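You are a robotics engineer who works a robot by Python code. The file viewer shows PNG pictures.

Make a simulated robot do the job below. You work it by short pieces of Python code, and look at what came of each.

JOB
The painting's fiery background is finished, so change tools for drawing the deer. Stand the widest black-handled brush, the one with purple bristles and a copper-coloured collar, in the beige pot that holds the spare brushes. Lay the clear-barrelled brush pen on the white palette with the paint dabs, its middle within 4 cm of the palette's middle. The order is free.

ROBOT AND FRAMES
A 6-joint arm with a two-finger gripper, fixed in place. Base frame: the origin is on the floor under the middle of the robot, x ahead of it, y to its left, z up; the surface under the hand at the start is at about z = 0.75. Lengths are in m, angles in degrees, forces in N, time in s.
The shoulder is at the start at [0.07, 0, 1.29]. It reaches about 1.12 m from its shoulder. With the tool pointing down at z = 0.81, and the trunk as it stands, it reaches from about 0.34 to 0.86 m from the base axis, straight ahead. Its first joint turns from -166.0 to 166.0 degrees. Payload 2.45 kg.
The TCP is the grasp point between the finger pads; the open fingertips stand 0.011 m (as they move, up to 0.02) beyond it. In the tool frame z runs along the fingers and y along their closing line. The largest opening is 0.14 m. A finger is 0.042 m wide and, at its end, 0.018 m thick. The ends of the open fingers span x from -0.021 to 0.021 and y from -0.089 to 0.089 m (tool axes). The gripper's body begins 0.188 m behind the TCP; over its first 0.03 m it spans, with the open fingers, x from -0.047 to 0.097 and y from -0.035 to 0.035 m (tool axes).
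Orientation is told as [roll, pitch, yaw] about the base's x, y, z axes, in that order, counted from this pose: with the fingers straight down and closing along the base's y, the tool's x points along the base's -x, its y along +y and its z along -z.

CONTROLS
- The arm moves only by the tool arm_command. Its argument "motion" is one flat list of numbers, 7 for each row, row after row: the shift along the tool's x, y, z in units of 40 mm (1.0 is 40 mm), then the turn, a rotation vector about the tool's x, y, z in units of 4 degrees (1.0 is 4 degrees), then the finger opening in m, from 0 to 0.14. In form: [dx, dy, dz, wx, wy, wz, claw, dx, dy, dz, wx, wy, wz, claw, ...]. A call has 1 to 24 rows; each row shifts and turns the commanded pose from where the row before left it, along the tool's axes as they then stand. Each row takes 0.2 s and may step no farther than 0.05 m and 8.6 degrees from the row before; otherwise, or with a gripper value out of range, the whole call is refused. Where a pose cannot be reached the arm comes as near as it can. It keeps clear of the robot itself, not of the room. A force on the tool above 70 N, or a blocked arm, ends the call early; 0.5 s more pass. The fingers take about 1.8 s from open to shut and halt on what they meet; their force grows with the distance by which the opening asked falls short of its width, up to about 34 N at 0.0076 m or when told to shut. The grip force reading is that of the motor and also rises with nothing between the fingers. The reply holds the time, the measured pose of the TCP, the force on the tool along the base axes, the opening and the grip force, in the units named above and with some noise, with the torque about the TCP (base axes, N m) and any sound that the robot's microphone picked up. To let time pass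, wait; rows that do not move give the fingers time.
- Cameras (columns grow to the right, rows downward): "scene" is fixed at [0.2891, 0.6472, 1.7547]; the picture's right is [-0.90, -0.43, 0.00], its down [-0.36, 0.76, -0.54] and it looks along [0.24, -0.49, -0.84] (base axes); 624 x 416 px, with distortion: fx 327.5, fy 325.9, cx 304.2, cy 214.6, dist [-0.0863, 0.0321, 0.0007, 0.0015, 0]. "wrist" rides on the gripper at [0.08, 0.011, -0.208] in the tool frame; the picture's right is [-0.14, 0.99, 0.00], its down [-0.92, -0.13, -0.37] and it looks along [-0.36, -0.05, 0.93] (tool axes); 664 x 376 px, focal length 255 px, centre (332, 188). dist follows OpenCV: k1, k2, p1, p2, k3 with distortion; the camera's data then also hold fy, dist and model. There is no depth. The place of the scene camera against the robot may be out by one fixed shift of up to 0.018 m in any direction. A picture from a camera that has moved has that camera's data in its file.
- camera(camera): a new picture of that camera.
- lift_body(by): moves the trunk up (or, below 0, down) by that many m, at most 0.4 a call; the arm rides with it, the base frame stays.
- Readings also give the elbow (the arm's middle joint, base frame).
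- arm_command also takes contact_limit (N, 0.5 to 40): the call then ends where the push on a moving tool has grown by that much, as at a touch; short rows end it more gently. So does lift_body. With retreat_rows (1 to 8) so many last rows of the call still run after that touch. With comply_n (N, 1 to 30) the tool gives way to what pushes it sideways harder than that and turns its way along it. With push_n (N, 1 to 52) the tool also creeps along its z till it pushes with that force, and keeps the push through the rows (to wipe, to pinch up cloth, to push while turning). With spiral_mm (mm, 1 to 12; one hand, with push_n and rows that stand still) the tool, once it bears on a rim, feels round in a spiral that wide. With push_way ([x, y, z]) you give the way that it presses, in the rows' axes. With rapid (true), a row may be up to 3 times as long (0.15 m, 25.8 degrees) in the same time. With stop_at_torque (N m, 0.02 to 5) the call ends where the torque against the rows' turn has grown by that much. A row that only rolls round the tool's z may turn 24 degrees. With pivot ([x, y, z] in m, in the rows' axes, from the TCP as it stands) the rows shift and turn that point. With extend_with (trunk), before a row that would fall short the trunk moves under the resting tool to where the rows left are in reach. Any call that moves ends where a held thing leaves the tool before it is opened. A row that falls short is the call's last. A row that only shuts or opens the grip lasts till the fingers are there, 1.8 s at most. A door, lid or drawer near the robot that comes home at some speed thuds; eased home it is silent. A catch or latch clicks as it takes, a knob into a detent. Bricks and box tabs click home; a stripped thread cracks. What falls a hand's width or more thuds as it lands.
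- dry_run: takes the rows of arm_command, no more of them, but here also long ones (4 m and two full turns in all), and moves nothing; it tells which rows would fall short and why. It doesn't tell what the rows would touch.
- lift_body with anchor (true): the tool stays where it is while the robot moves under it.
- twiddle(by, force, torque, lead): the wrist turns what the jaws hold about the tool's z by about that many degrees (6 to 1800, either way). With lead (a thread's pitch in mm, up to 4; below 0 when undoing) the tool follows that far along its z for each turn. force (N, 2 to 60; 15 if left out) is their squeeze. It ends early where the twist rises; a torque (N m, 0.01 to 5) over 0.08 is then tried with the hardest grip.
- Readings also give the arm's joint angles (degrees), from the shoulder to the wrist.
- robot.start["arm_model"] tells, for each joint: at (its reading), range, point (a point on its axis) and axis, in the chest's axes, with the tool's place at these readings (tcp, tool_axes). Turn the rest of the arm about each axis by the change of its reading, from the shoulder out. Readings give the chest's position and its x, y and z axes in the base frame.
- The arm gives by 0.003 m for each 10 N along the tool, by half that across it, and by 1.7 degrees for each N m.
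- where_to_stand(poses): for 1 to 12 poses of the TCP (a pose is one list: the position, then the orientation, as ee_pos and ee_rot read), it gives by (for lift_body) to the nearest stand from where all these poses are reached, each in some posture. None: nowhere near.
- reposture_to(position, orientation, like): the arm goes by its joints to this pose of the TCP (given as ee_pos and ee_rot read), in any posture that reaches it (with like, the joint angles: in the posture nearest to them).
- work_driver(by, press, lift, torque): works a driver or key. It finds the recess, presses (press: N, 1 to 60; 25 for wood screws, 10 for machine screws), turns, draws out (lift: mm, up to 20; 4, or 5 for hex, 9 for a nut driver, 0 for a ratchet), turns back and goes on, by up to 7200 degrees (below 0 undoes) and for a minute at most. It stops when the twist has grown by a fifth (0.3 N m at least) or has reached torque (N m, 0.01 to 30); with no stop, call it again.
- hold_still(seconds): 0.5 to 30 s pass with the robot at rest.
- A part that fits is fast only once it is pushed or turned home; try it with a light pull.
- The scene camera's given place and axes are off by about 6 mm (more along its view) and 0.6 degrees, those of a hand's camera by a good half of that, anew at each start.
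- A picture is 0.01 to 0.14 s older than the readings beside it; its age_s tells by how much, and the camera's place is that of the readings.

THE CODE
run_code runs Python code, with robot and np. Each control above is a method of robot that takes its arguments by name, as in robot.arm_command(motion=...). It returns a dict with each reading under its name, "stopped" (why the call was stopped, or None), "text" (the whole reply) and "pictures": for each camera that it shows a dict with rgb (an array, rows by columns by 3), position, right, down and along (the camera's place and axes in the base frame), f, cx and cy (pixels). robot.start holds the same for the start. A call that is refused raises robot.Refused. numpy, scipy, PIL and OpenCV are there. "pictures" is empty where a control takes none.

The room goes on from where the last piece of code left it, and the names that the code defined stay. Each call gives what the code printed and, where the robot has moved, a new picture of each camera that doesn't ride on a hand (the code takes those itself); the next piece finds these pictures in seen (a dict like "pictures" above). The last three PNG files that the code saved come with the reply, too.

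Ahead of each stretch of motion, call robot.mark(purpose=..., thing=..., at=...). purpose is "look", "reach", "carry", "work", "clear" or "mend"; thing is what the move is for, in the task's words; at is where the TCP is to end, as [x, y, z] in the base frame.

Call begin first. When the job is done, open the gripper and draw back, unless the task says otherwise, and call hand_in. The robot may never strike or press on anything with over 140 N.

Request:
begin()

```text
The code runs in /workdir/runs/start0.
t: 0.0
ee_pos: [0.6101, -0.2833, 1.1692]
ee_rot: [0.1, 0.0, -0.1]
ft_force: [-0.2, 0.4, -1.0]
wrist_torque: [-0.02, -0.05, 0.02]
finger_gap: 0.14
grip_force: 0.1
joint angles: [27.6, 30.9, 0.0, 85.6, 0.0, 63.5, -27.6]
elbow: [0.289, -0.1162, 1.6257]
trunk travel left (down, up): [-0.1, 0.13]
chest position: [0.0402, 0.0013, 1.2896]
chest axes: [[1.0, 0.0004, 0.0], [-0.0004, 1.0, 0.0], [0.0, 0.0, 1.0]]
at 0 s; pictures: scene
```

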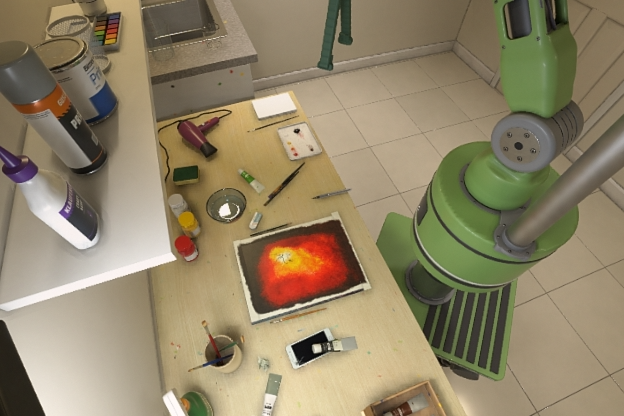

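```python
from PIL import Image
import cv2
print(robot.start.keys())
print({k:v for k,v in robot.start.items() if k not in('pictures',)})
p=robot.start['pictures']['scene']
print({k:v for k,v in p.items() if k!='rgb'})
im=Image.fromarray(p['rgb'])
im.crop((140,70,460,416)).resize((1280,1384),Image.LANCZOS).save('s0.png')
w=robot.camera(camera='wrist')
pw=w['pictures']['wrist']
print({k:v for k,v in pw.items() if k!='rgb'})
Image.fromarray(pw['rgb']).resize((1328,752),Image.LANCZOS).save('w0.png')
```

```text
dict_keys(['stopped', 'text', 't', 'ee_pos', 'ee_rot', 'ft_force', 'wrist_torque', 'finger_gap', 'grip_force', 'joint angles', 'elbow', 'trunk travel left (down, up)', 'chest position', 'chest axes', 'pictures', 'arm_model'])
{'stopped': None, 'text': 't: 0.0\nee_pos: [0.6101, -0.2833, 1.1692]\nee_rot: [0.1, 0.0, -0.1]\nft_force: [-0.2, 0.4, -1.0]\nwrist_torque: [-0.02, -0.05, 0.02]\nfinger_gap: 0.14\ngrip_force: 0.1\njoint angles: [27.6, 30.9, 0.0, 85.6, 0.0, 63.5, -27.6]\nelbow: [0.289, -0.1162, 1.6257]\ntrunk travel left (down, up): [-0.1, 0.13]\nchest position: [0.0402, 0.0013, 1.2896]\nchest axes: [[1.0, 0.0004, 0.0], [-0.0004, 1.0, 0.0], [0.0, 0.0, 1.0]]', 't': 0.0, 'ee_pos': [0.6101, -0.2833, 1.1692], 'ee_rot': [0.1, 0.0, -0.1], 'ft_force': [-0.2, 0.4, -1.0], 'wrist_torque': [-0.02, -0.05, 0.02], 'finger_gap': 0.14, 'grip_force': 0.1, 'joint angles': [27.6, 30.9, 0.0, 85.6, 0.0, 63.5, -27.6], 'elbow': [0.289, -0.1162, 1.6257], 'trunk travel left (down, up)': [-0.1, 0.13], 'chest position': [0.0402, 0.0013, 1.2896], 'chest axes': [[1.0, 0.0004, 0.0], [-0.0004, 1.0, 0.0], [0.0, 0.0, 1.0]], 'arm_model': {'at': [27.56, 30.93, 0.0, 85.63, 0.0, 63.45, -27.59], 'range': [[-164.0, 164.0], [-84.0, 118.0], [0.0, 0.0], [2.0, 147.0], [-164.0, 164.0], [-115.0, 115.0], [-172.0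, 172.0]], 'point': [[0.03, 0.0, -0.175], [0.03, 0.0, 0.0], [0.0869, -0.0297, 0.1071], [0.25, -0.1148, 0.3363], [0.3633, -0.174, 0.3172], [0.5704, -0.2821, 0.2004], [0.5704, -0.2821, 0.1304]], 'axis': [[0.0, 0.0, -1.0], [0.4627, 0.8865, 0.0], [0.0, 0.0, 0.0], [0.4627, 0.8865, 0.0], [0.793, -0.4139, -0.447], [0.4627, 0.8865, 0.0], [-0.0001, 0.0, -1.0]], 'slides': [False, False, False, False, False, False, False], 'tcp': [0.5703, -0.2821, -0.1196], 'tool_axes': [[-1.0, -0.0004, 0.0001], [-0.0004, 1.0, 0.0], [-0.0001, 0.0, -1.0]]}}
{'position': array([0.2891, 0.6472, 1.7547]), 'right': array([-0.9007, -0.4344,  0.    ]), 'down': array([-0.3643,  0.7553, -0.5448]), 'along': array([ 0.2367, -0.4907, -0.8386]), 'f': 327.5, 'cx': 304.2, 'cy': 214.6, 'fy': 325.9, 'dist': array([-0.0863,  0.0321,  0.0007,  0.0015,  0.    ]), 'model': 'radial', 'age_s': 0.079}
{'position': array([ 0.5308, -0.2717,  1.3778]), 'right': array([ 1.368e-01,  9.906e-01, -8.000e-04]), 'down': array([ 0.9209, -0.1269,  0.3686]), 'along': array([ 0.3649, -0.0512, -0.9296]), 'f': 255.0, 'cx': 332.0, 'cy': 188.0, 'age_s': 0.084}
at 0 s; pictures: s0.png, w0.png
```

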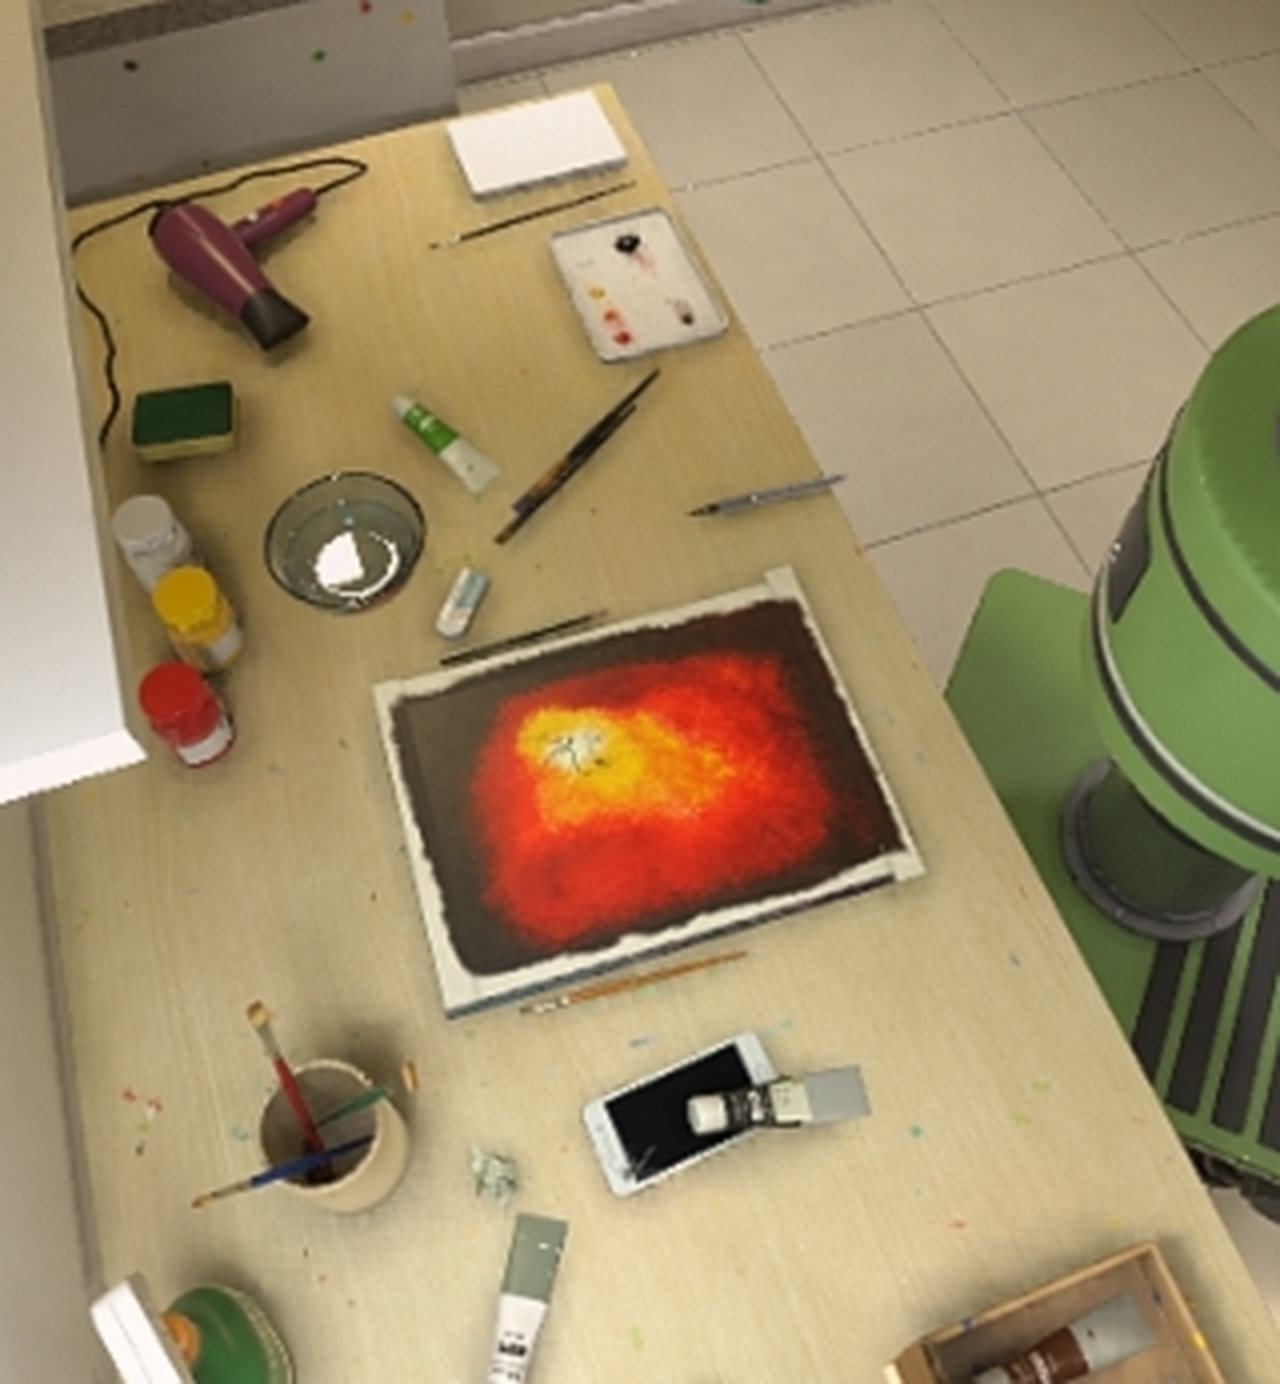

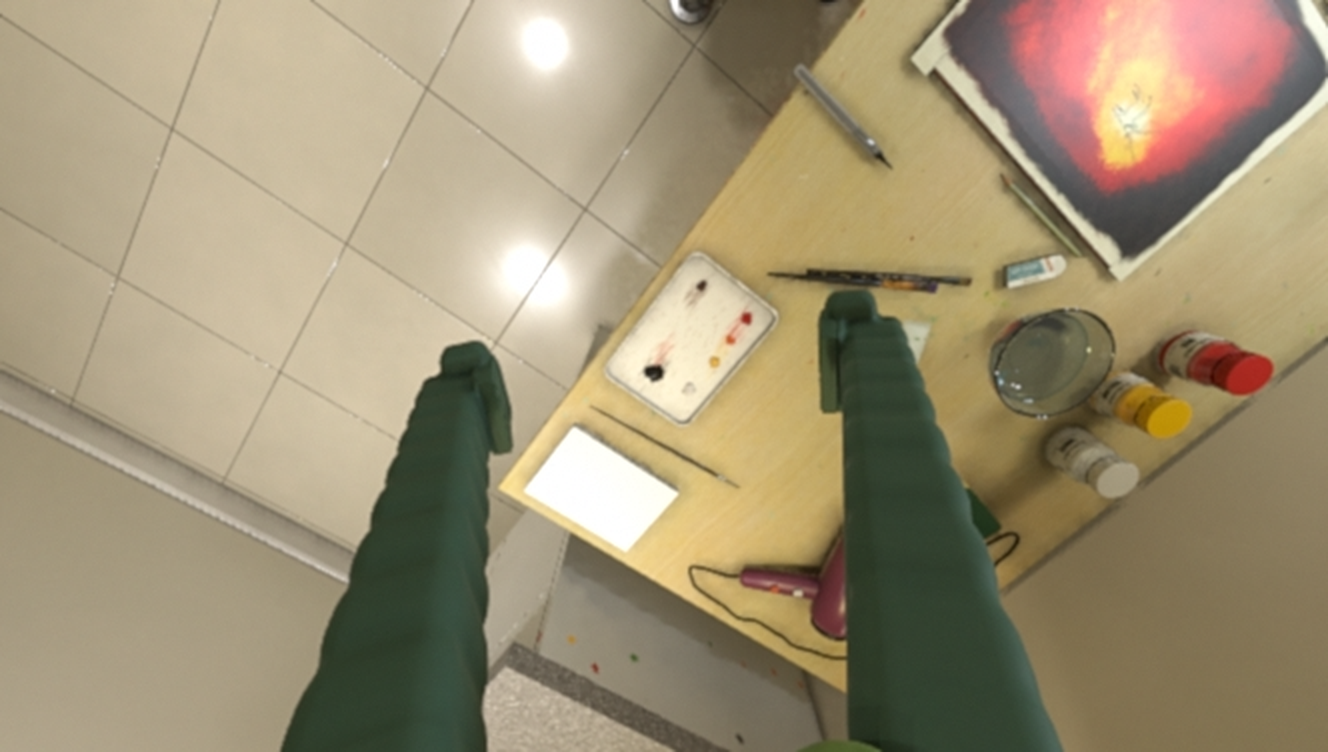

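```python
from scipy.spatial.transform import Rotation as Rot
def ray(p,u,v):
    if 'dist' in p and p['dist'] is not None:
        K=np.array([[p['f'],0,p['cx']],[0,p.get('fy',p['f']),p['cy']],[0,0,1]])
        x,y=cv2.undistortPoints(np.array([[[u,v]]],float),K,np.array(p['dist']))[0,0]
    else:
        x=(u-p['cx'])/p['f'];y=(v-p['cy'])/p['f']
    d=x*np.array(p['right'])+y*np.array(p['down'])+np.array(p['along'])
    return np.array(p['position']),d/np.linalg.norm(d)
def onz(p,u,v,z=0.75):
    o,d=ray(p,u,v);return o+d*(z-o[2])/d[2]
def proj(p,X):
    X=np.array(X)-p['position']
    c=np.array([X@p['right'],X@p['down'],X@p['along']])
    K=np.array([[p['f'],0,p['cx']],[0,p.get('fy',p['f']),p['cy']],[0,0,1]])
    return cv2.projectPoints(c.reshape(1,3),np.zeros(3),np.zeros(3),K,np.array(p.get('dist',np.zeros(5)),float))[0][0,0]
def tri(*obs):
    A=np.zeros((3,3));b=np.zeros(3);rs=[]
    for p,u,v in obs:
        o,d=ray(p,u,v);M=np.eye(3)-np.outer(d,d);A+=M;b+=M@o;rs.append((o,M))
    X=np.linalg.solve(A,b)
    return X,[round(float(np.linalg.norm(M@(X-o))),4) for o,M in rs]
def crop(p,box,s,name):
    x0,y0,x1,y1=box
    a=Image.fromarray(p['rgb']).crop(box).resize(((x1-x0)*s,(y1-y0)*s),Image.BICUBIC)
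    a=np.array(a)
    step=10 if (x1-x0)<200 else 50
    for x in range((x0//step+1)*step,x1,step):
        X=int((x-x0+.5)*s);cv2.line(a,(X,0),(X,8),(0,0,255),1);cv2.putText(a,str(x),(X-12,22),0,.4,(0,0,255),1)
    for y in range((y0//step+1)*step,y1,step):
        Y=int((y-y0+.5)*s);cv2.line(a,(0,Y),(8,Y),(0,0,255),1);cv2.putText(a,str(y),(10,Y+4),0,.4,(0,0,255),1)
    Image.fromarray(a).save(name)
np.set_printoptions(precision=4,suppress=True)
S0=p;W0=pw
def avg(cam,n=6):
    ps=[robot.camera(camera=cam)['pictures'][cam] for i in range(n)]
    q=dict(ps[-1]);q['rgb']=np.mean([a['rgb'] for a in ps],0).round().astype(np.uint8)
    for k in('position','right','down','along'): q[k]=np.mean([a[k] for a in ps],0)
    return q
S0=avg('scene');W0=avg('wrist')
crop(S0,(250,115,365,215),10,'a.png')
crop(W0,(370,20,510,170),8,'b.png')
crop(S0,(175,305,275,395),11,'c.png')
```

```text
at 0 s; pictures: a.png, b.png, c.png
```

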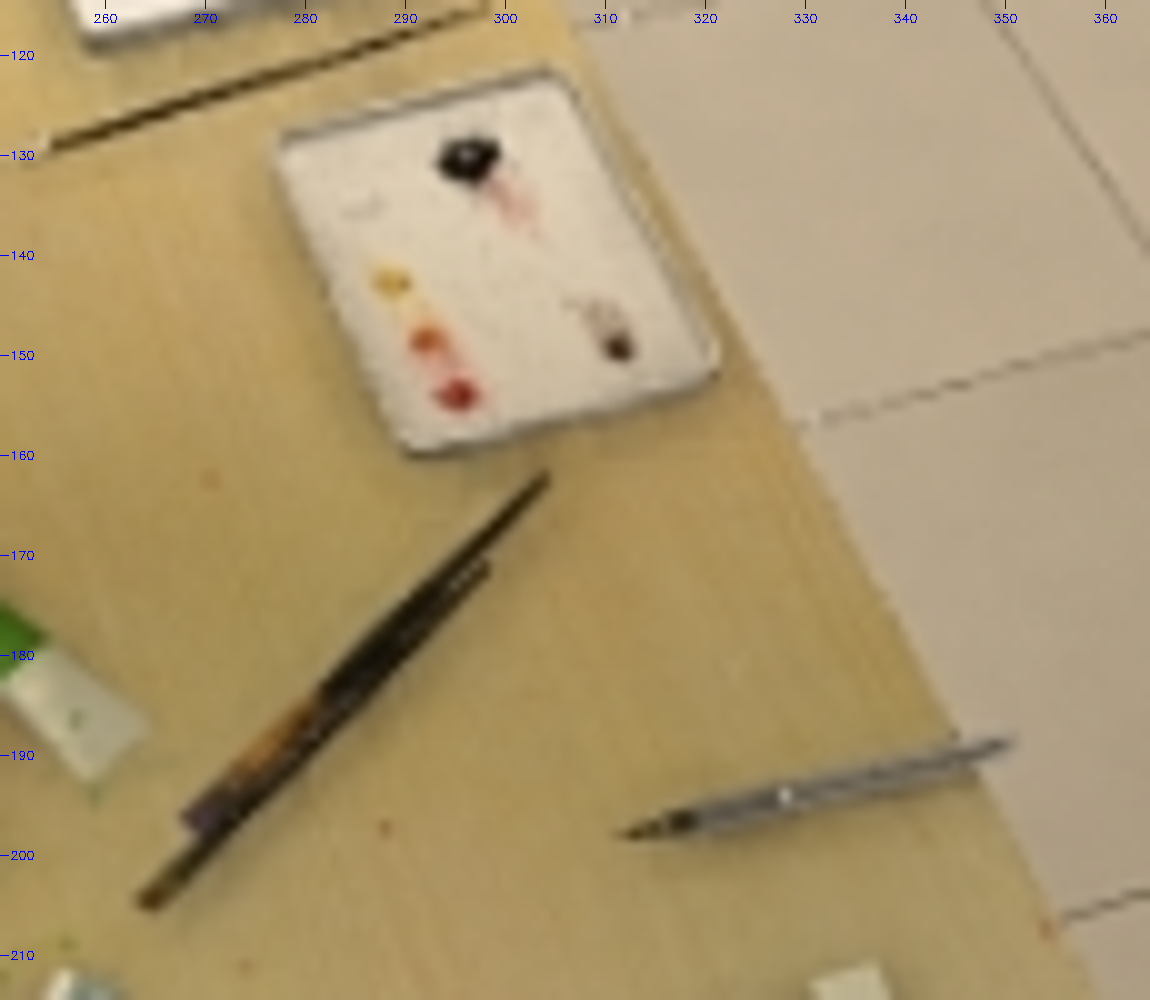

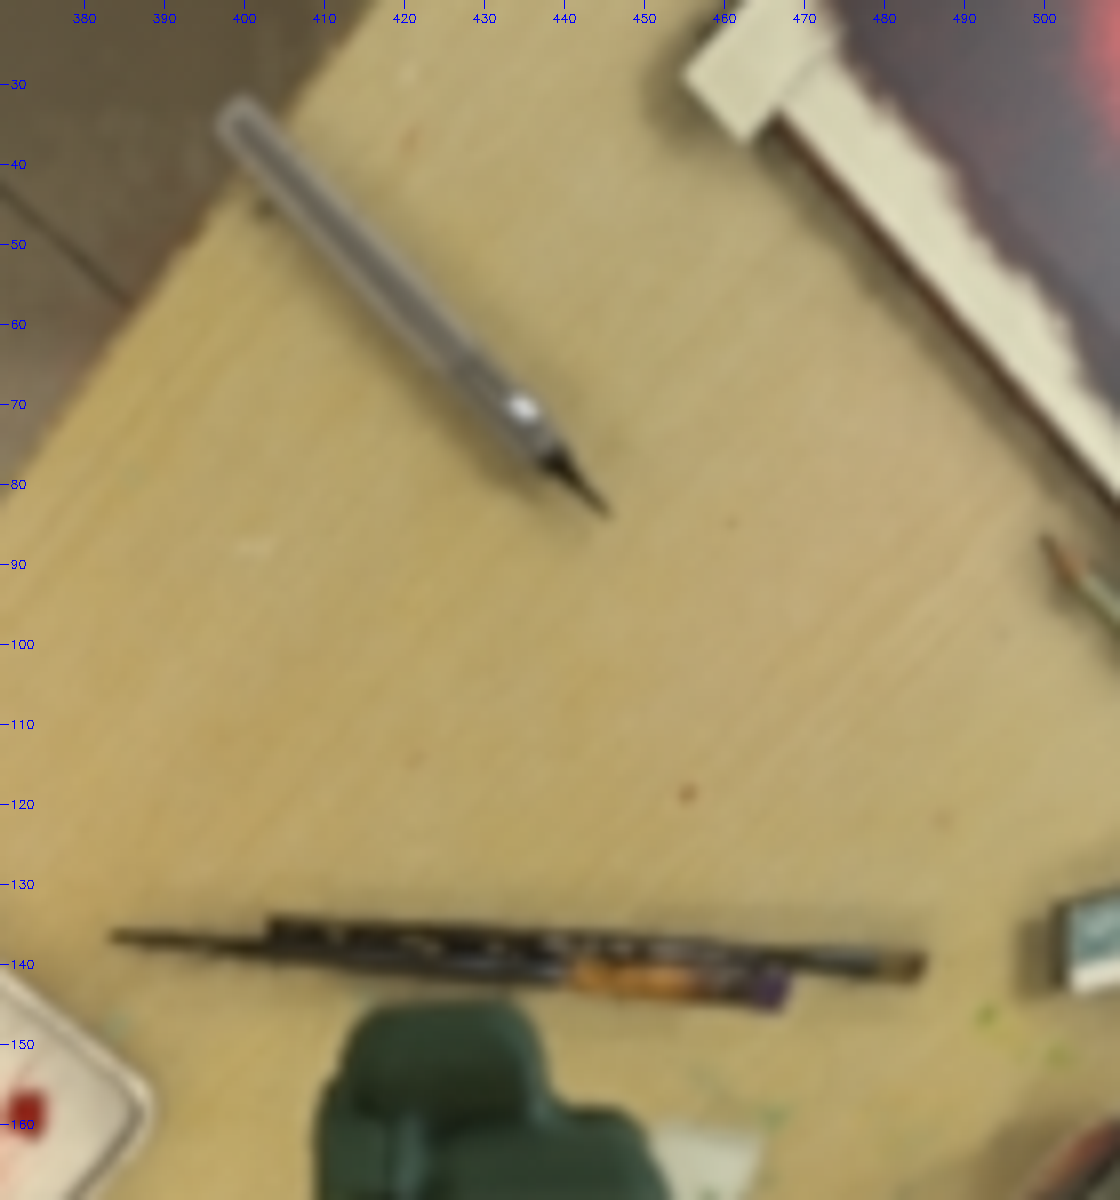

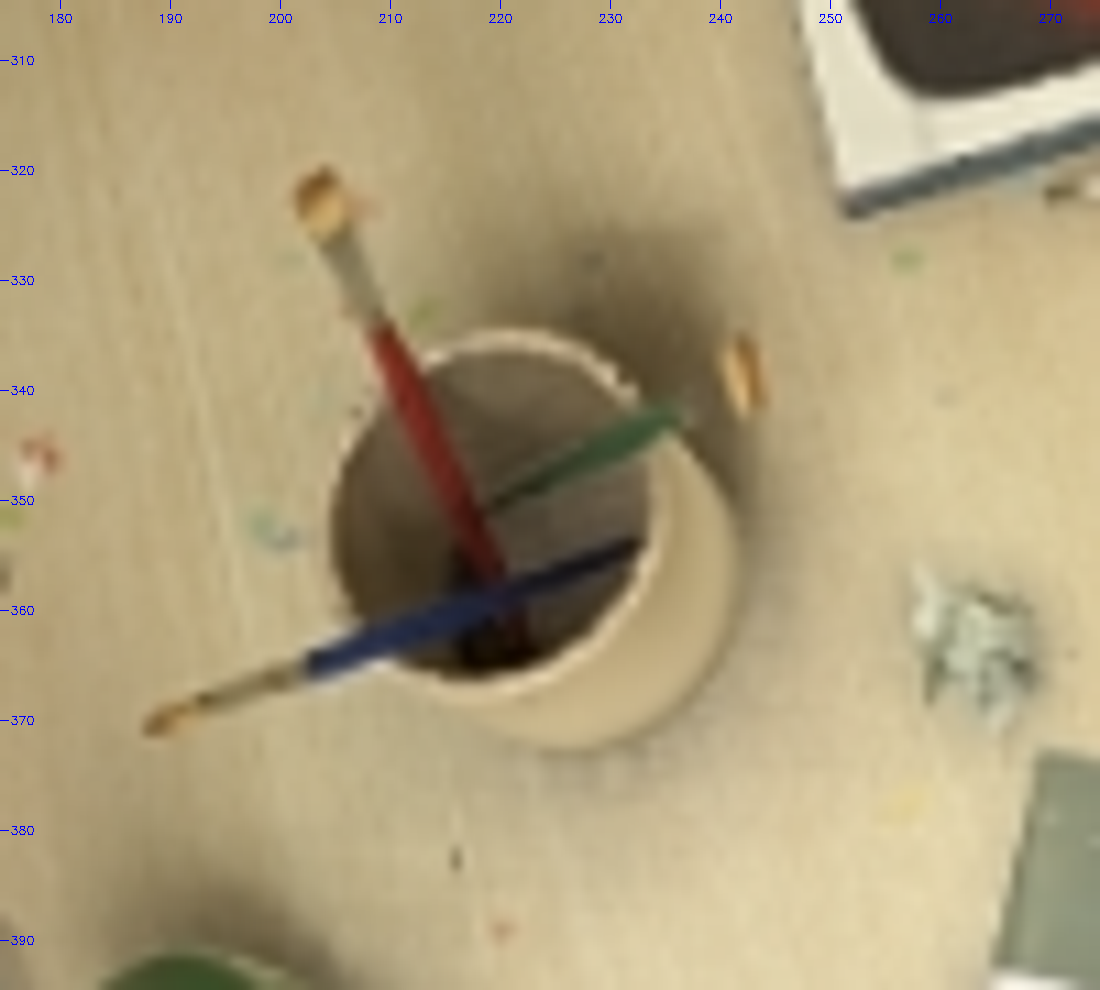

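```python
pts={
'pen tip':((311.2,198),(445.7,83.8)),
'pen end':((350.6,188.8),(398,33)),
'wide end':((304.2,162),(383,136.4)),
'wide tip':((268.5,197.2),(467.8,143.3)),
'wide collar start':((281,184.7),(440,141.3)),
'thin end':((298,171),(403,135.6)),
'thin tip':((263.7,205),(485.2,140.3)),
'spot':((288,197.2),(455.3,118.6)),
'red dab':((295.2,154),(372.8,158.8)),
'black dab':((296.3,130.4),(326.6,186)),
}
for k,(a,b) in pts.items():
    X,e=tri((S0,*a),(W0,*b));print(k,X,e,'| S',onz(S0,*a,.755),'W',onz(W0,*b,.755))
for a in [(277,128.3),(305.5,121.3),(322,152),(290.3,160.5)]: print('pal',onz(S0,*a,.76))
crop(W0,(285,110,405,230),9,'a.png')
crop(S0,(0,0,260,416),3,'b.png')
print('pot bottom',onz(S0,226.5,357.5,.75))
for z in(.82,.85,.88): print(z,onz(S0,219.5,351.3,z),onz(S0,204.7,353,z),onz(S0,234.6,350,z))
```

```text
pen tip [ 0.5689 -0.0155  0.7587] [0.01, 0.01] | S [ 0.5801 -0.0167  0.755 ] W [ 0.5594 -0.0168  0.755 ]
pen end [ 0.4534 -0.119   0.7628] [0.0079, 0.0079] | S [ 0.4623 -0.1224  0.755 ] W [ 0.4447 -0.1193  0.755 ]
wide end [ 0.6684 -0.1634  0.7622] [0.0113, 0.0113] | S [ 0.683  -0.1693  0.755 ] W [ 0.6585 -0.1647  0.755 ]
wide tip [0.7173 0.047  0.749 ] [0.0115, 0.0115] | S [0.727  0.0499 0.755 ] W [0.7038 0.0405 0.755 ]
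wide collar start [ 0.7011 -0.0239  0.7541] [0.0112, 0.0112] | S [ 0.7127 -0.0238  0.755 ] W [ 0.6895 -0.0272  0.755 ]
thin end [ 0.6733 -0.1142  0.7558] [0.0102, 0.0102] | S [ 0.6843 -0.115   0.755 ] W [ 0.6632 -0.1164  0.755 ]
thin tip [0.7147 0.0878 0.7516] [0.0114, 0.0114] | S [0.7255 0.0891 0.755 ] W [0.7021 0.0822 0.755 ]
spot [0.6517 0.0137 0.7486] [0.0107, 0.0107] | S [0.6605 0.0179 0.755 ] W [0.6399 0.0078 0.755 ]
red dab [ 0.723  -0.1915  0.7559] [0.0119, 0.0119] | S [ 0.7362 -0.1934  0.755 ] W [ 0.7111 -0.1936  0.755 ]
black dab [ 0.7803 -0.3177  0.758 ] [0.0129, 0.0129] | S [ 0.796  -0.3232  0.755 ] W [ 0.7678 -0.3192  0.755 ]
pal [ 0.8764 -0.2938  0.76  ]
pal [ 0.7829 -0.3896  0.76  ]
pal [ 0.6388 -0.2477  0.76  ]
pal [ 0.7356 -0.1481  0.76  ]
pot bottom [0.5603 0.6032 0.75  ]
0.82 [0.5672 0.6012 0.82  ] [0.6011 0.6232 0.82  ] [0.5321 0.5797 0.82  ]
0.85 [0.5583 0.6027 0.85  ] [0.591 0.624 0.85 ] [0.5243 0.5819 0.85  ]
0.88 [0.5494 0.6041 0.88  ] [0.581  0.6248 0.88  ] [0.5165 0.5841 0.88  ]
at 0 s; pictures: a.png, b.png
```

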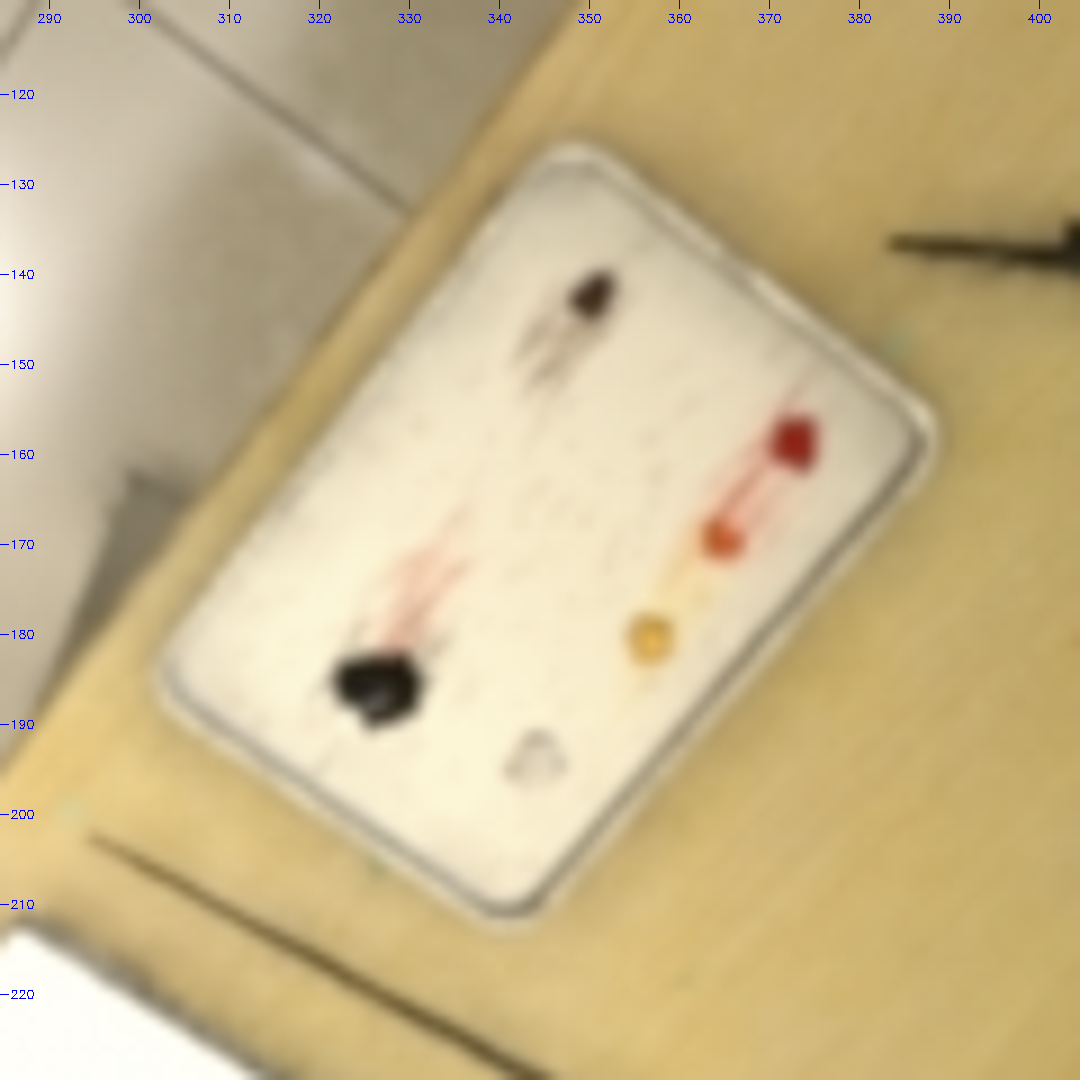

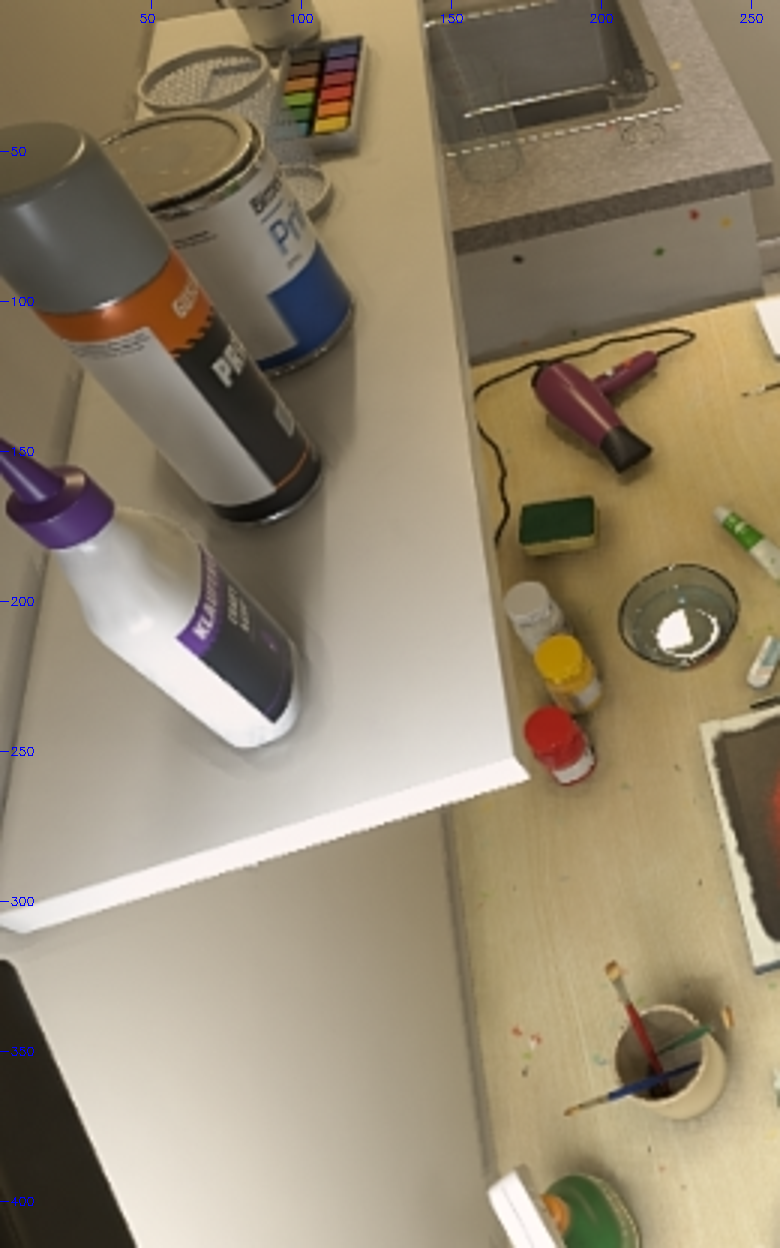

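```python
print('table back',onz(S0,147,272),onz(S0,163,385))
print('table back W',onz(W0,500,296),onz(W0,663,171))
print('table front',onz(S0,305.5,115),onz(S0,359,214),onz(S0,464,410))
print('table front W',onz(W0,250,244),onz(W0,416,20))
a=onz(S0,147,272);b=onz(S0,163,385);t=(b-a)/np.linalg.norm(b-a);n=np.array([t[1],-t[0],0]);print(t,n,n@a)
for z in(1.1,1.2,1.25,1.3,1.35,1.4):
    P=[onz(S0,*q,z) for q in[(170,252),(140,2),(0,304),(50,10),(27,122)]]
    print(z,P[0],P[1],[round(n@q,3) for q in P],round(t@P[0],3))
print('pot',n@np.array([.55,.6,0]),t@np.array([.55,.6,0]))
print('brush',n@np.array([.68,-.05,0]),t@np.array([.68,-.05,0]))
print('cam',n@S0['position'],t@S0['position'])
```

```text
table back [0.9475 0.4957 0.75  ] [0.6814 0.7473 0.75  ]
table back W [1.2162 0.1725 0.75  ] [0.847  0.5453 0.75  ]
table front [ 0.8067 -0.4392  0.75  ] [ 0.3928 -0.0304  0.75  ] [-0.0924  0.4429  0.75  ]
table front W [ 0.9179 -0.5659  0.75  ] [ 0.4255 -0.0797  0.75  ]
[-0.7266  0.687   0.    ] [0.687  0.7266 0.    ] 1.0111065736716092
1.1 [0.7025 0.4863 1.1   ] [ 1.6463 -0.4519  1.1   ] [np.float64(0.836), np.float64(0.803), np.float64(1.205), np.float64(1.193), np.float64(1.207)] -0.176
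1.2 [0.6394 0.5109 1.2   ] [ 1.439 -0.284  1.2  ] [np.float64(0.811), np.float64(0.782), np.float64(1.123), np.float64(1.113), np.float64(1.125)] -0.114
1.25 [0.6078 0.5232 1.25  ] [ 1.3354 -0.2001  1.25  ] [np.float64(0.798), np.float64(0.772), np.float64(1.082), np.float64(1.073), np.float64(1.084)] -0.082
1.3 [0.5762 0.5355 1.3   ] [ 1.2317 -0.1161  1.3   ] [np.float64(0.785), np.float64(0.762), np.float64(1.041), np.float64(1.033), np.float64(1.042)] -0.051
1.35 [0.5447 0.5478 1.35  ] [ 1.1281 -0.0322  1.35  ] [np.float64(0.772), np.float64(0.752), np.float64(1.0), np.float64(0.993), np.float64(1.001)] -0.019
1.4 [0.5131 0.56   1.4   ] [1.0244 0.0517 1.4   ] [np.float64(0.759), np.float64(0.741), np.float64(0.959), np.float64(0.953), np.float64(0.96)] 0.012
pot 0.8138436512124363 0.01259013030951563
brush 0.43086070606320326 -0.5284496683419512
cam 0.6688894756503547 0.23459224063083053
at 0 s; pictures: none, as the robot has not moved
```

```python
from scipy.spatial.transform import Slerp
from scipy.interpolate import PchipInterpolator
R0=np.diag([-1.,1,-1])
def RM(rpy): return Rot.from_euler('xyz',rpy,degrees=True).as_matrix()@R0
def RPY(R): return Rot.from_matrix(R@R0.T).as_euler('xyz',degrees=True)
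last=robot.start
def cur(): return np.array(last['ee_pos']),RM(last['ee_rot'])
def rows_from(poses,claws,start=None):
    p,R=start if start is not None else cur();out=[]
    for (q,Q),c in zip(poses,claws):
        out+=list(R.T@(q-p)/.04)+list(np.degrees(Rot.from_matrix(R.T@Q).as_rotvec())/4)+[float(c)]
        p,R=q,Q
    return [float(x) for x in out]
def path(wps,vs=.04,ws=7.5,start=None,ease=True):
    p,R=start if start is not None else cur()
    P=[p]+[np.array(w[0],float) for w in wps];Rs=[R]+[w[1] if np.shape(w[1])==(3,3) else RM(w[1]) for w in wps]
    d=[max(np.linalg.norm(P[i+1]-P[i])/vs,np.degrees(Rot.from_matrix(Rs[i].T@Rs[i+1]).magnitude())/ws,1e-3) for i in range(len(wps))]
    s=np.r_[0,np.cumsum(d)];f=PchipInterpolator(s,np.array(P));sl=Slerp(s,Rot.from_matrix(np.array(Rs)))
    n=int(np.ceil(s[-1]))+(1 if ease else 0)
    while True:
        w=np.ones(n)
        if ease and n>=3: w[0]=w[-1]=.5
        u=np.minimum(np.cumsum(w)/w.sum()*s[-1],s[-1])
        poses=[(f(x),sl(x).as_matrix()) for x in u]
        st=np.linalg.norm(np.diff(np.array([p]+[a for a,b in poses]),axis=0),axis=1)
        if st.max()<.049: return poses
        n+=1
def show(r):
    print({k:r.get(k) for k in('stopped','t','ee_pos','ee_rot','ft_force','finger_gap','grip_force','joint angles')})
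def go(wps,claw,vs=.04,ws=7.5,hold=0,ease=True,**kw):
    global last
    poses=path(wps,vs,ws,ease=ease);poses+= [poses[-1]]*hold
    cl=claw if np.ndim(claw) else [claw]*len(poses)
    last=robot.arm_command(motion=rows_from(poses,cl),**kw);show(last);return last
def grip(c,n=1):
    global last
    last=robot.arm_command(motion=[0,0,0,0,0,0,c]*n);show(last);return last
def wpic(n=4):
    q=avg('wrist',n);q['ee']=cur();return q
W0['ee']=cur()
print(robot.where_to_stand(poses=[[.5,-.068,.77,0,0,42],[.735,-.26,.775,0,0,135],[.735,-.26,.86,0,0,135],[.66,-.145,.77,0,0,78],[.555,.6,.91,0,-90,48],[.555,.6,1.05,0,-90,48]])['text'])
tgt=[.500,-.070,.875]
robot.mark(purpose='reach',thing='clear-barrelled brush pen',at=[.502,-.068,.77])
go([(tgt,[0,0,42])],.05)
W1=wpic()
Image.fromarray(W1['rgb']).resize((1328,752),Image.BICUBIC).save('a.png')
```

```text
by: -0.1
{'stopped': None, 't': 2.7, 'ee_pos': [0.5019, -0.0681, 0.8764], 'ee_rot': [-0.4, 0.3, 42.3], 'ft_force': [0.0, -0.1, -0.4], 'finger_gap': 0.05, 'grip_force': 0.1, 'joint angles': [8.7, 43.8, 0.0, 124.0, -2.2, 12.1, -48.8]}
at 3 s; pictures: scene, a.png
```

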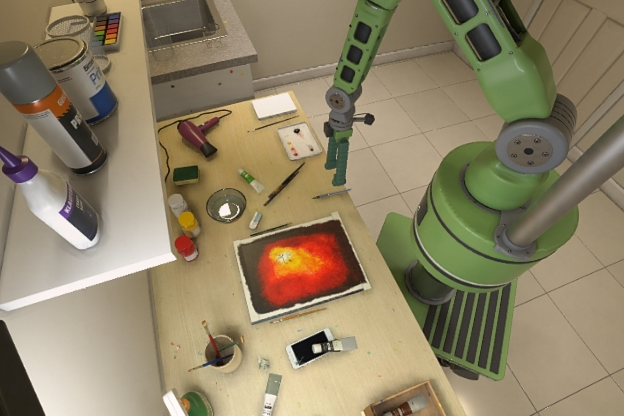

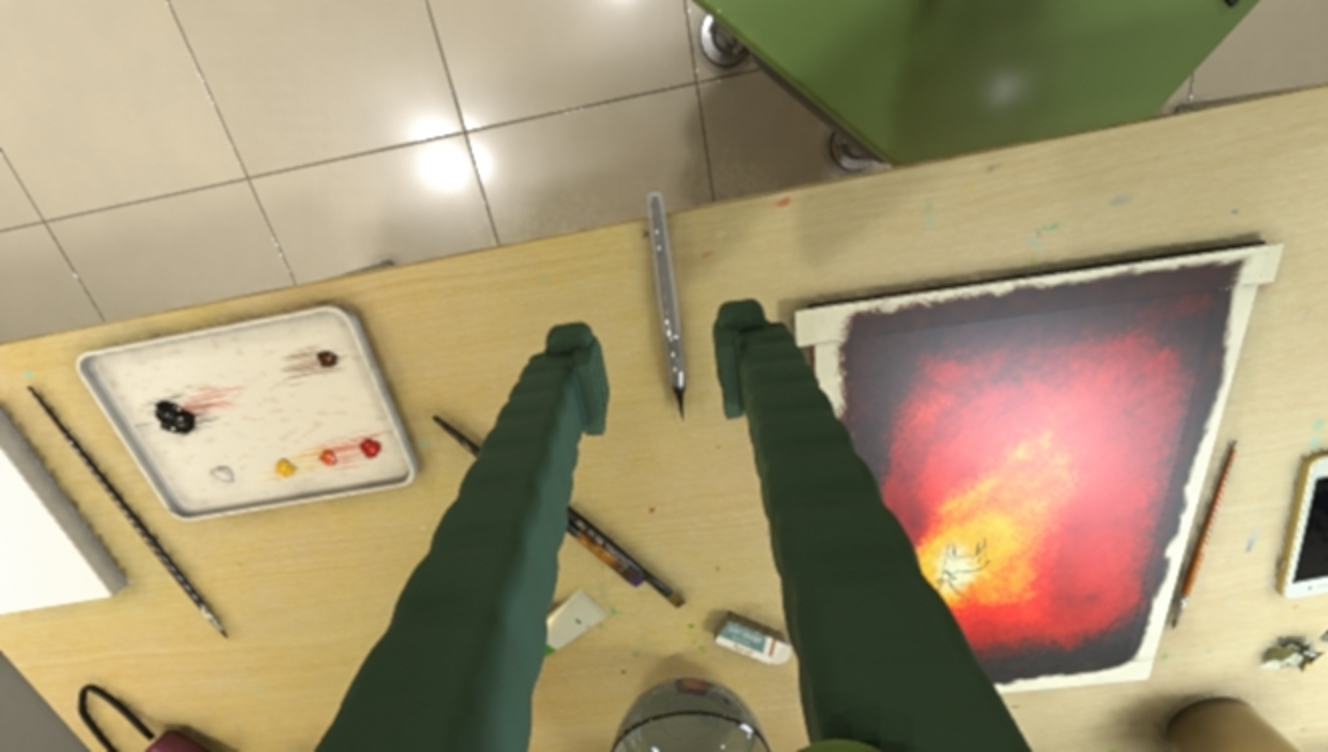

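```python
crop(W1,(270,85,400,225),8,'a.png')
crop(W1,(30,140,250,270),6,'b.png')
crop(W1,(260,230,410,340),8,'c.png')
print(last['text'])
print({k:v for k,v in W1.items() if k!='rgb'})
```

```text
t: 2.7
ee_pos: [0.5019, -0.0681, 0.8764]
ee_rot: [-0.4, 0.3, 42.3]
ft_force: [0.0, -0.1, -0.4]
wrist_torque: [0.0, -0.02, -0.01]
finger_gap: 0.05
grip_force: 0.1
joint angles: [8.7, 43.8, 0.0, 124.0, -2.2, 12.1, -48.8]
elbow: [0.3841, -0.0476, 1.5606]
joints allow a turn about the tool's z of: [220.0, -120.0]
trunk travel left (down, up): [-0.1, 0.13]
chest position: [0.04, 0.0014, 1.2896]
chest axes: [[1.0, 0.0, 0.0002], [0.0, 1.0, 0.0], [-0.0002, 0.0, 1.0]]
{'position': array([ 0.4359, -0.1136,  1.0833]), 'right': array([-0.565 ,  0.825 , -0.0065]), 'down': array([0.7671, 0.5283, 0.3639]), 'along': array([ 0.3036,  0.2006, -0.9314]), 'f': 255.0, 'cx': 332.0, 'cy': 188.0, 'age_s': 0.092, 'ee': (array([ 0.5019, -0.0681,  0.8764]), array([[-0.7396, -0.673 ,  0.0008],
       [-0.673 ,  0.7396, -0.0087],
       [ 0.0052, -0.007 , -1.    ]]))}
at 3 s; pictures: a.png, b.png, c.png
```

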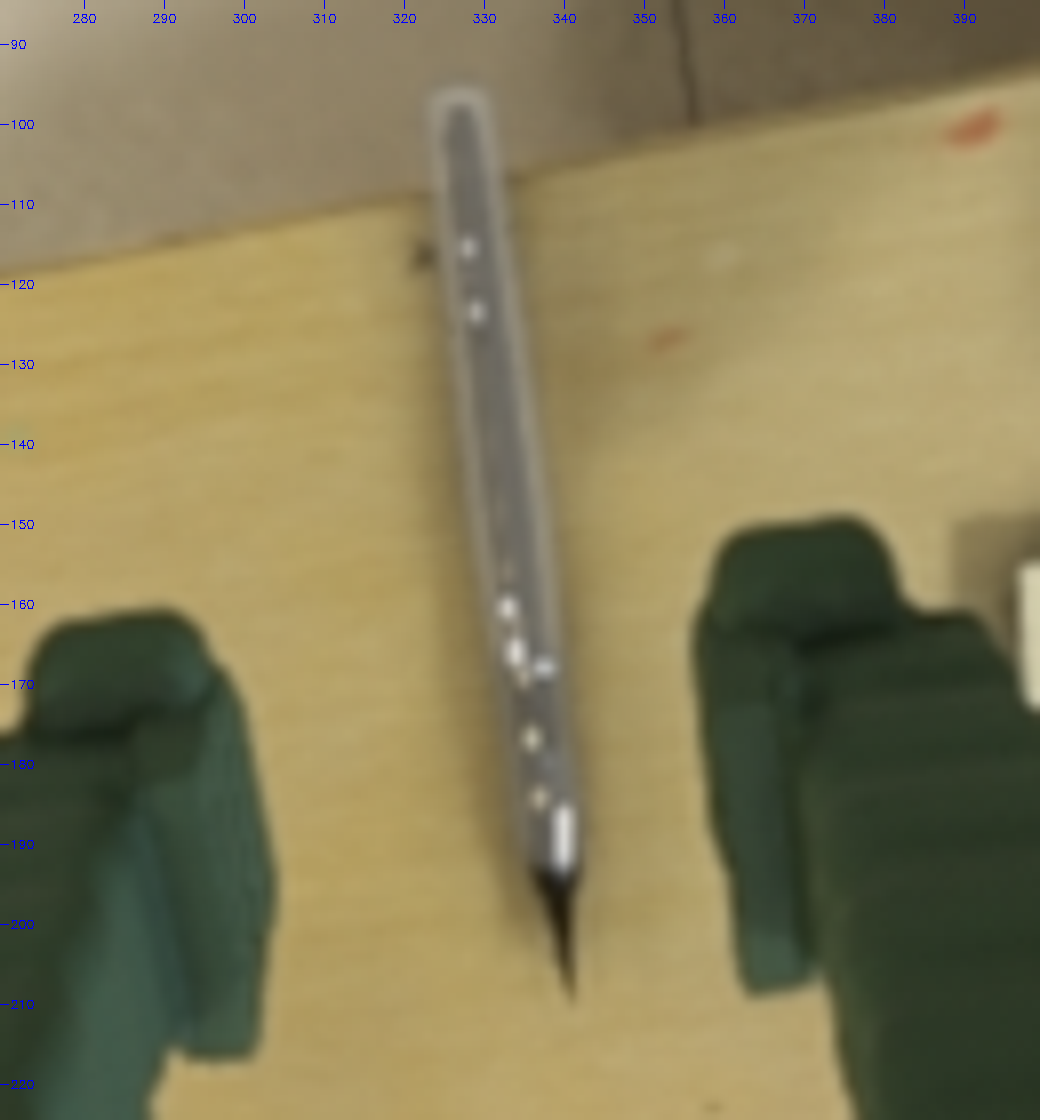

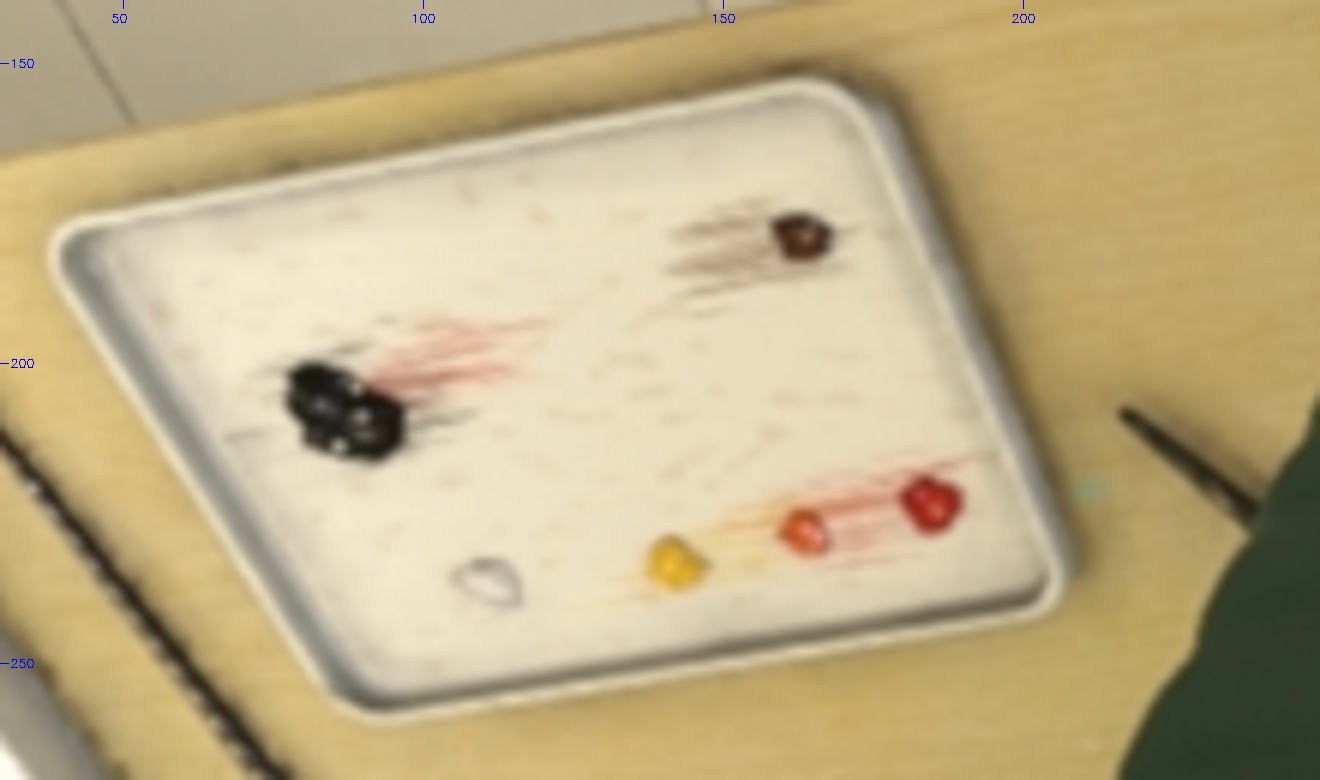

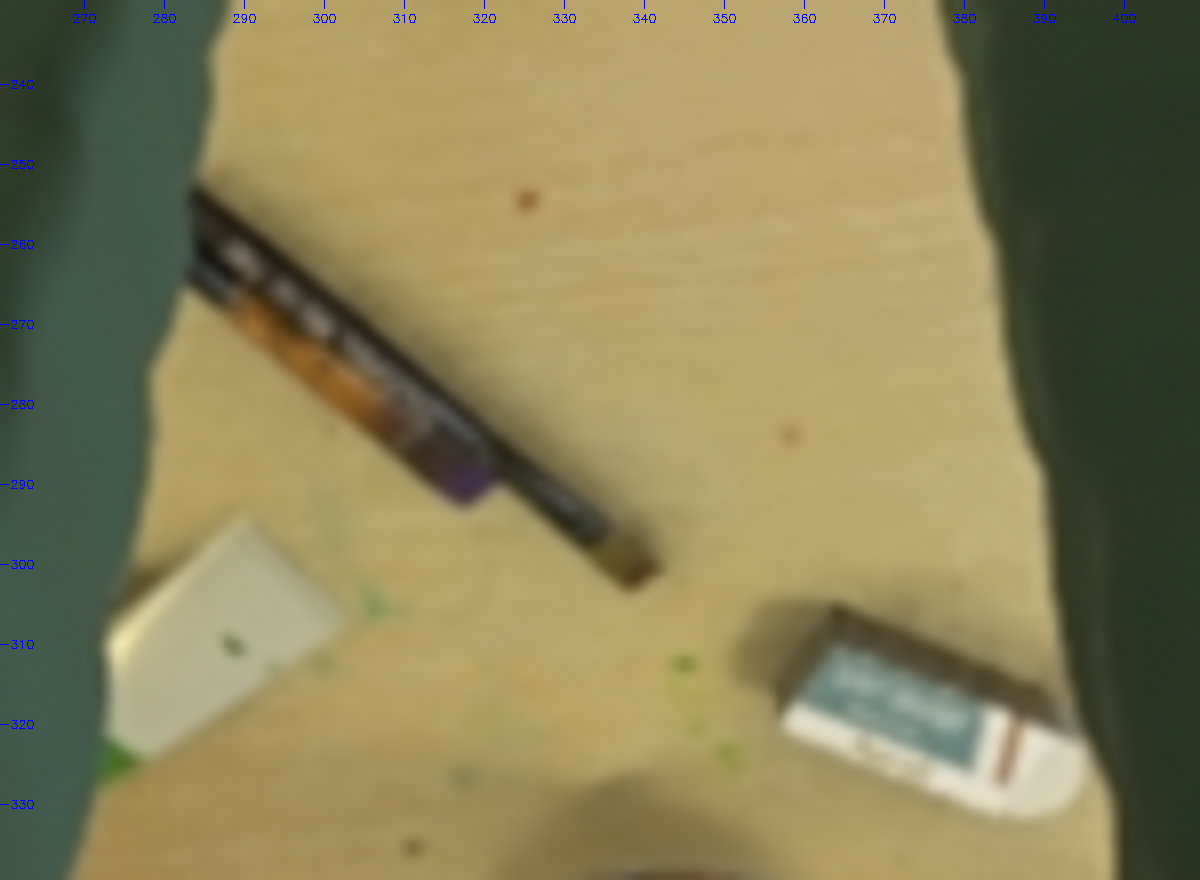

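```python
F={
'pen tip':((445.7,83.8),(341.2,209.6)),
'pen end':((398,33),(326.7,95.7)),
'wide end':((383,136.4),(216.3,207.6)),
'wide tip':((467.8,143.3),(319.6,291.2)),
'thin tip':((485.2,140.3),(340.3,301.8)),
'spot':((455.3,118.6),(325.4,254.5)),
'spot2':((487,121.8),(358.3,283.8)),
'gspot':((492.8,146.3),(345,312.4)),
'dspot':((402.5,45.4),(322.3,116.6)),
'rspot':((420.6,37),(353,126.8)),
'teal':((383.5,147),(211.3,221)),
'red dab':((372.8,158.8),(184.6,223.5)),
'orange':((364.7,169.4),(163.6,228.2)),
'yellow':((357,180.5),(142,233.3)),
'brown':((350.3,142.3),(163.2,179)),
'black dab':((326.6,186),(87,208.3)),
'white':((344,194),(111,236.3)),
}
for k,(a,b) in F.items():
    X,e=tri((W0,*a),(W1,*b));print(k,X,e,'| W0',onz(W0,*a,.753),'W1',onz(W1,*b,.753))
print('tcp px',proj(W1,W1['ee'][0]),proj(W1,W1['ee'][0]+[0,0,-.018]))
```

```text
pen tip [ 0.5597 -0.0171  0.7609] [0.002, 0.002] | W0 [ 0.5595 -0.0159  0.753 ] W1 [ 0.5636 -0.0127  0.753 ]
pen end [ 0.4459 -0.1172  0.7513] [0.0021, 0.0021] | W0 [ 0.4445 -0.1188  0.753 ] W1 [ 0.4476 -0.116   0.753 ]
wide end [ 0.6593 -0.1633  0.7564] [0.0018, 0.0018] | W0 [ 0.6589 -0.1643  0.753 ] W1 [ 0.6629 -0.1624  0.753 ]
wide tip [0.704  0.0418 0.7552] [0.0012, 0.0012] | W0 [0.7044 0.0415 0.753 ] W1 [0.7062 0.0441 0.753 ]
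thin tip [0.7015 0.0818 0.7574] [0.0008, 0.0008] | W0 [0.7027 0.0833 0.753 ] W1 [0.7054 0.0853 0.753 ]
spot [0.6407 0.0106 0.752 ] [0.0013, 0.0013] | W0 [0.6402 0.0087 0.753 ] W1 [0.6406 0.0116 0.753 ]
spot2 [0.6586 0.087  0.7507] [0.0016, 0.0016] | W0 [0.6581 0.0839 0.753 ] W1 [0.6575 0.0875 0.753 ]
gspot [0.7208 0.1051 0.7518] [0.001, 0.001] | W0 [0.7204 0.1032 0.753 ] W1 [0.7201 0.1055 0.753 ]
dspot [ 0.4701 -0.108   0.7493] [0.0019, 0.0019] | W0 [ 0.4691 -0.1102  0.753 ] W1 [ 0.4712 -0.1068  0.753 ]
rspot [ 0.4588 -0.068   0.7464] [0.0017, 0.0017] | W0 [ 0.4585 -0.0714  0.753 ] W1 [ 0.4595 -0.0677  0.753 ]
teal [ 0.6876 -0.1618  0.7498] [0.0028, 0.0028] | W0 [ 0.6852 -0.1648  0.753 ] W1 [ 0.6871 -0.1592  0.753 ]
red dab [ 0.7131 -0.1917  0.7518] [0.0019, 0.0019] | W0 [ 0.7117 -0.1934  0.753 ] W1 [ 0.7135 -0.19    0.753 ]
orange [ 0.7382 -0.2144  0.752 ] [0.0019, 0.0019] | W0 [ 0.7367 -0.2161  0.753 ] W1 [ 0.7388 -0.2127  0.753 ]
yellow [ 0.7652 -0.2375  0.7524] [0.0014, 0.0014] | W0 [ 0.7641 -0.2387  0.753 ] W1 [ 0.7658 -0.2363  0.753 ]
brown [ 0.664  -0.2434  0.7515] [0.0019, 0.0019] | W0 [ 0.6624 -0.2449  0.753 ] W1 [ 0.6645 -0.2416  0.753 ]
black dab [ 0.7702 -0.3182  0.7517] [0.0017, 0.0017] | W0 [ 0.7685 -0.3194  0.753 ] W1 [ 0.7704 -0.3163  0.753 ]
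white [ 0.7996 -0.2757  0.7502] [0.0015, 0.0015] | W0 [ 0.7974 -0.2768  0.753 ] W1 [ 0.7977 -0.2733  0.753 ]
tcp px [333.8301 187.2821] [333.8266 180.3332]
at 3 s; pictures: none, as the robot has not moved
```

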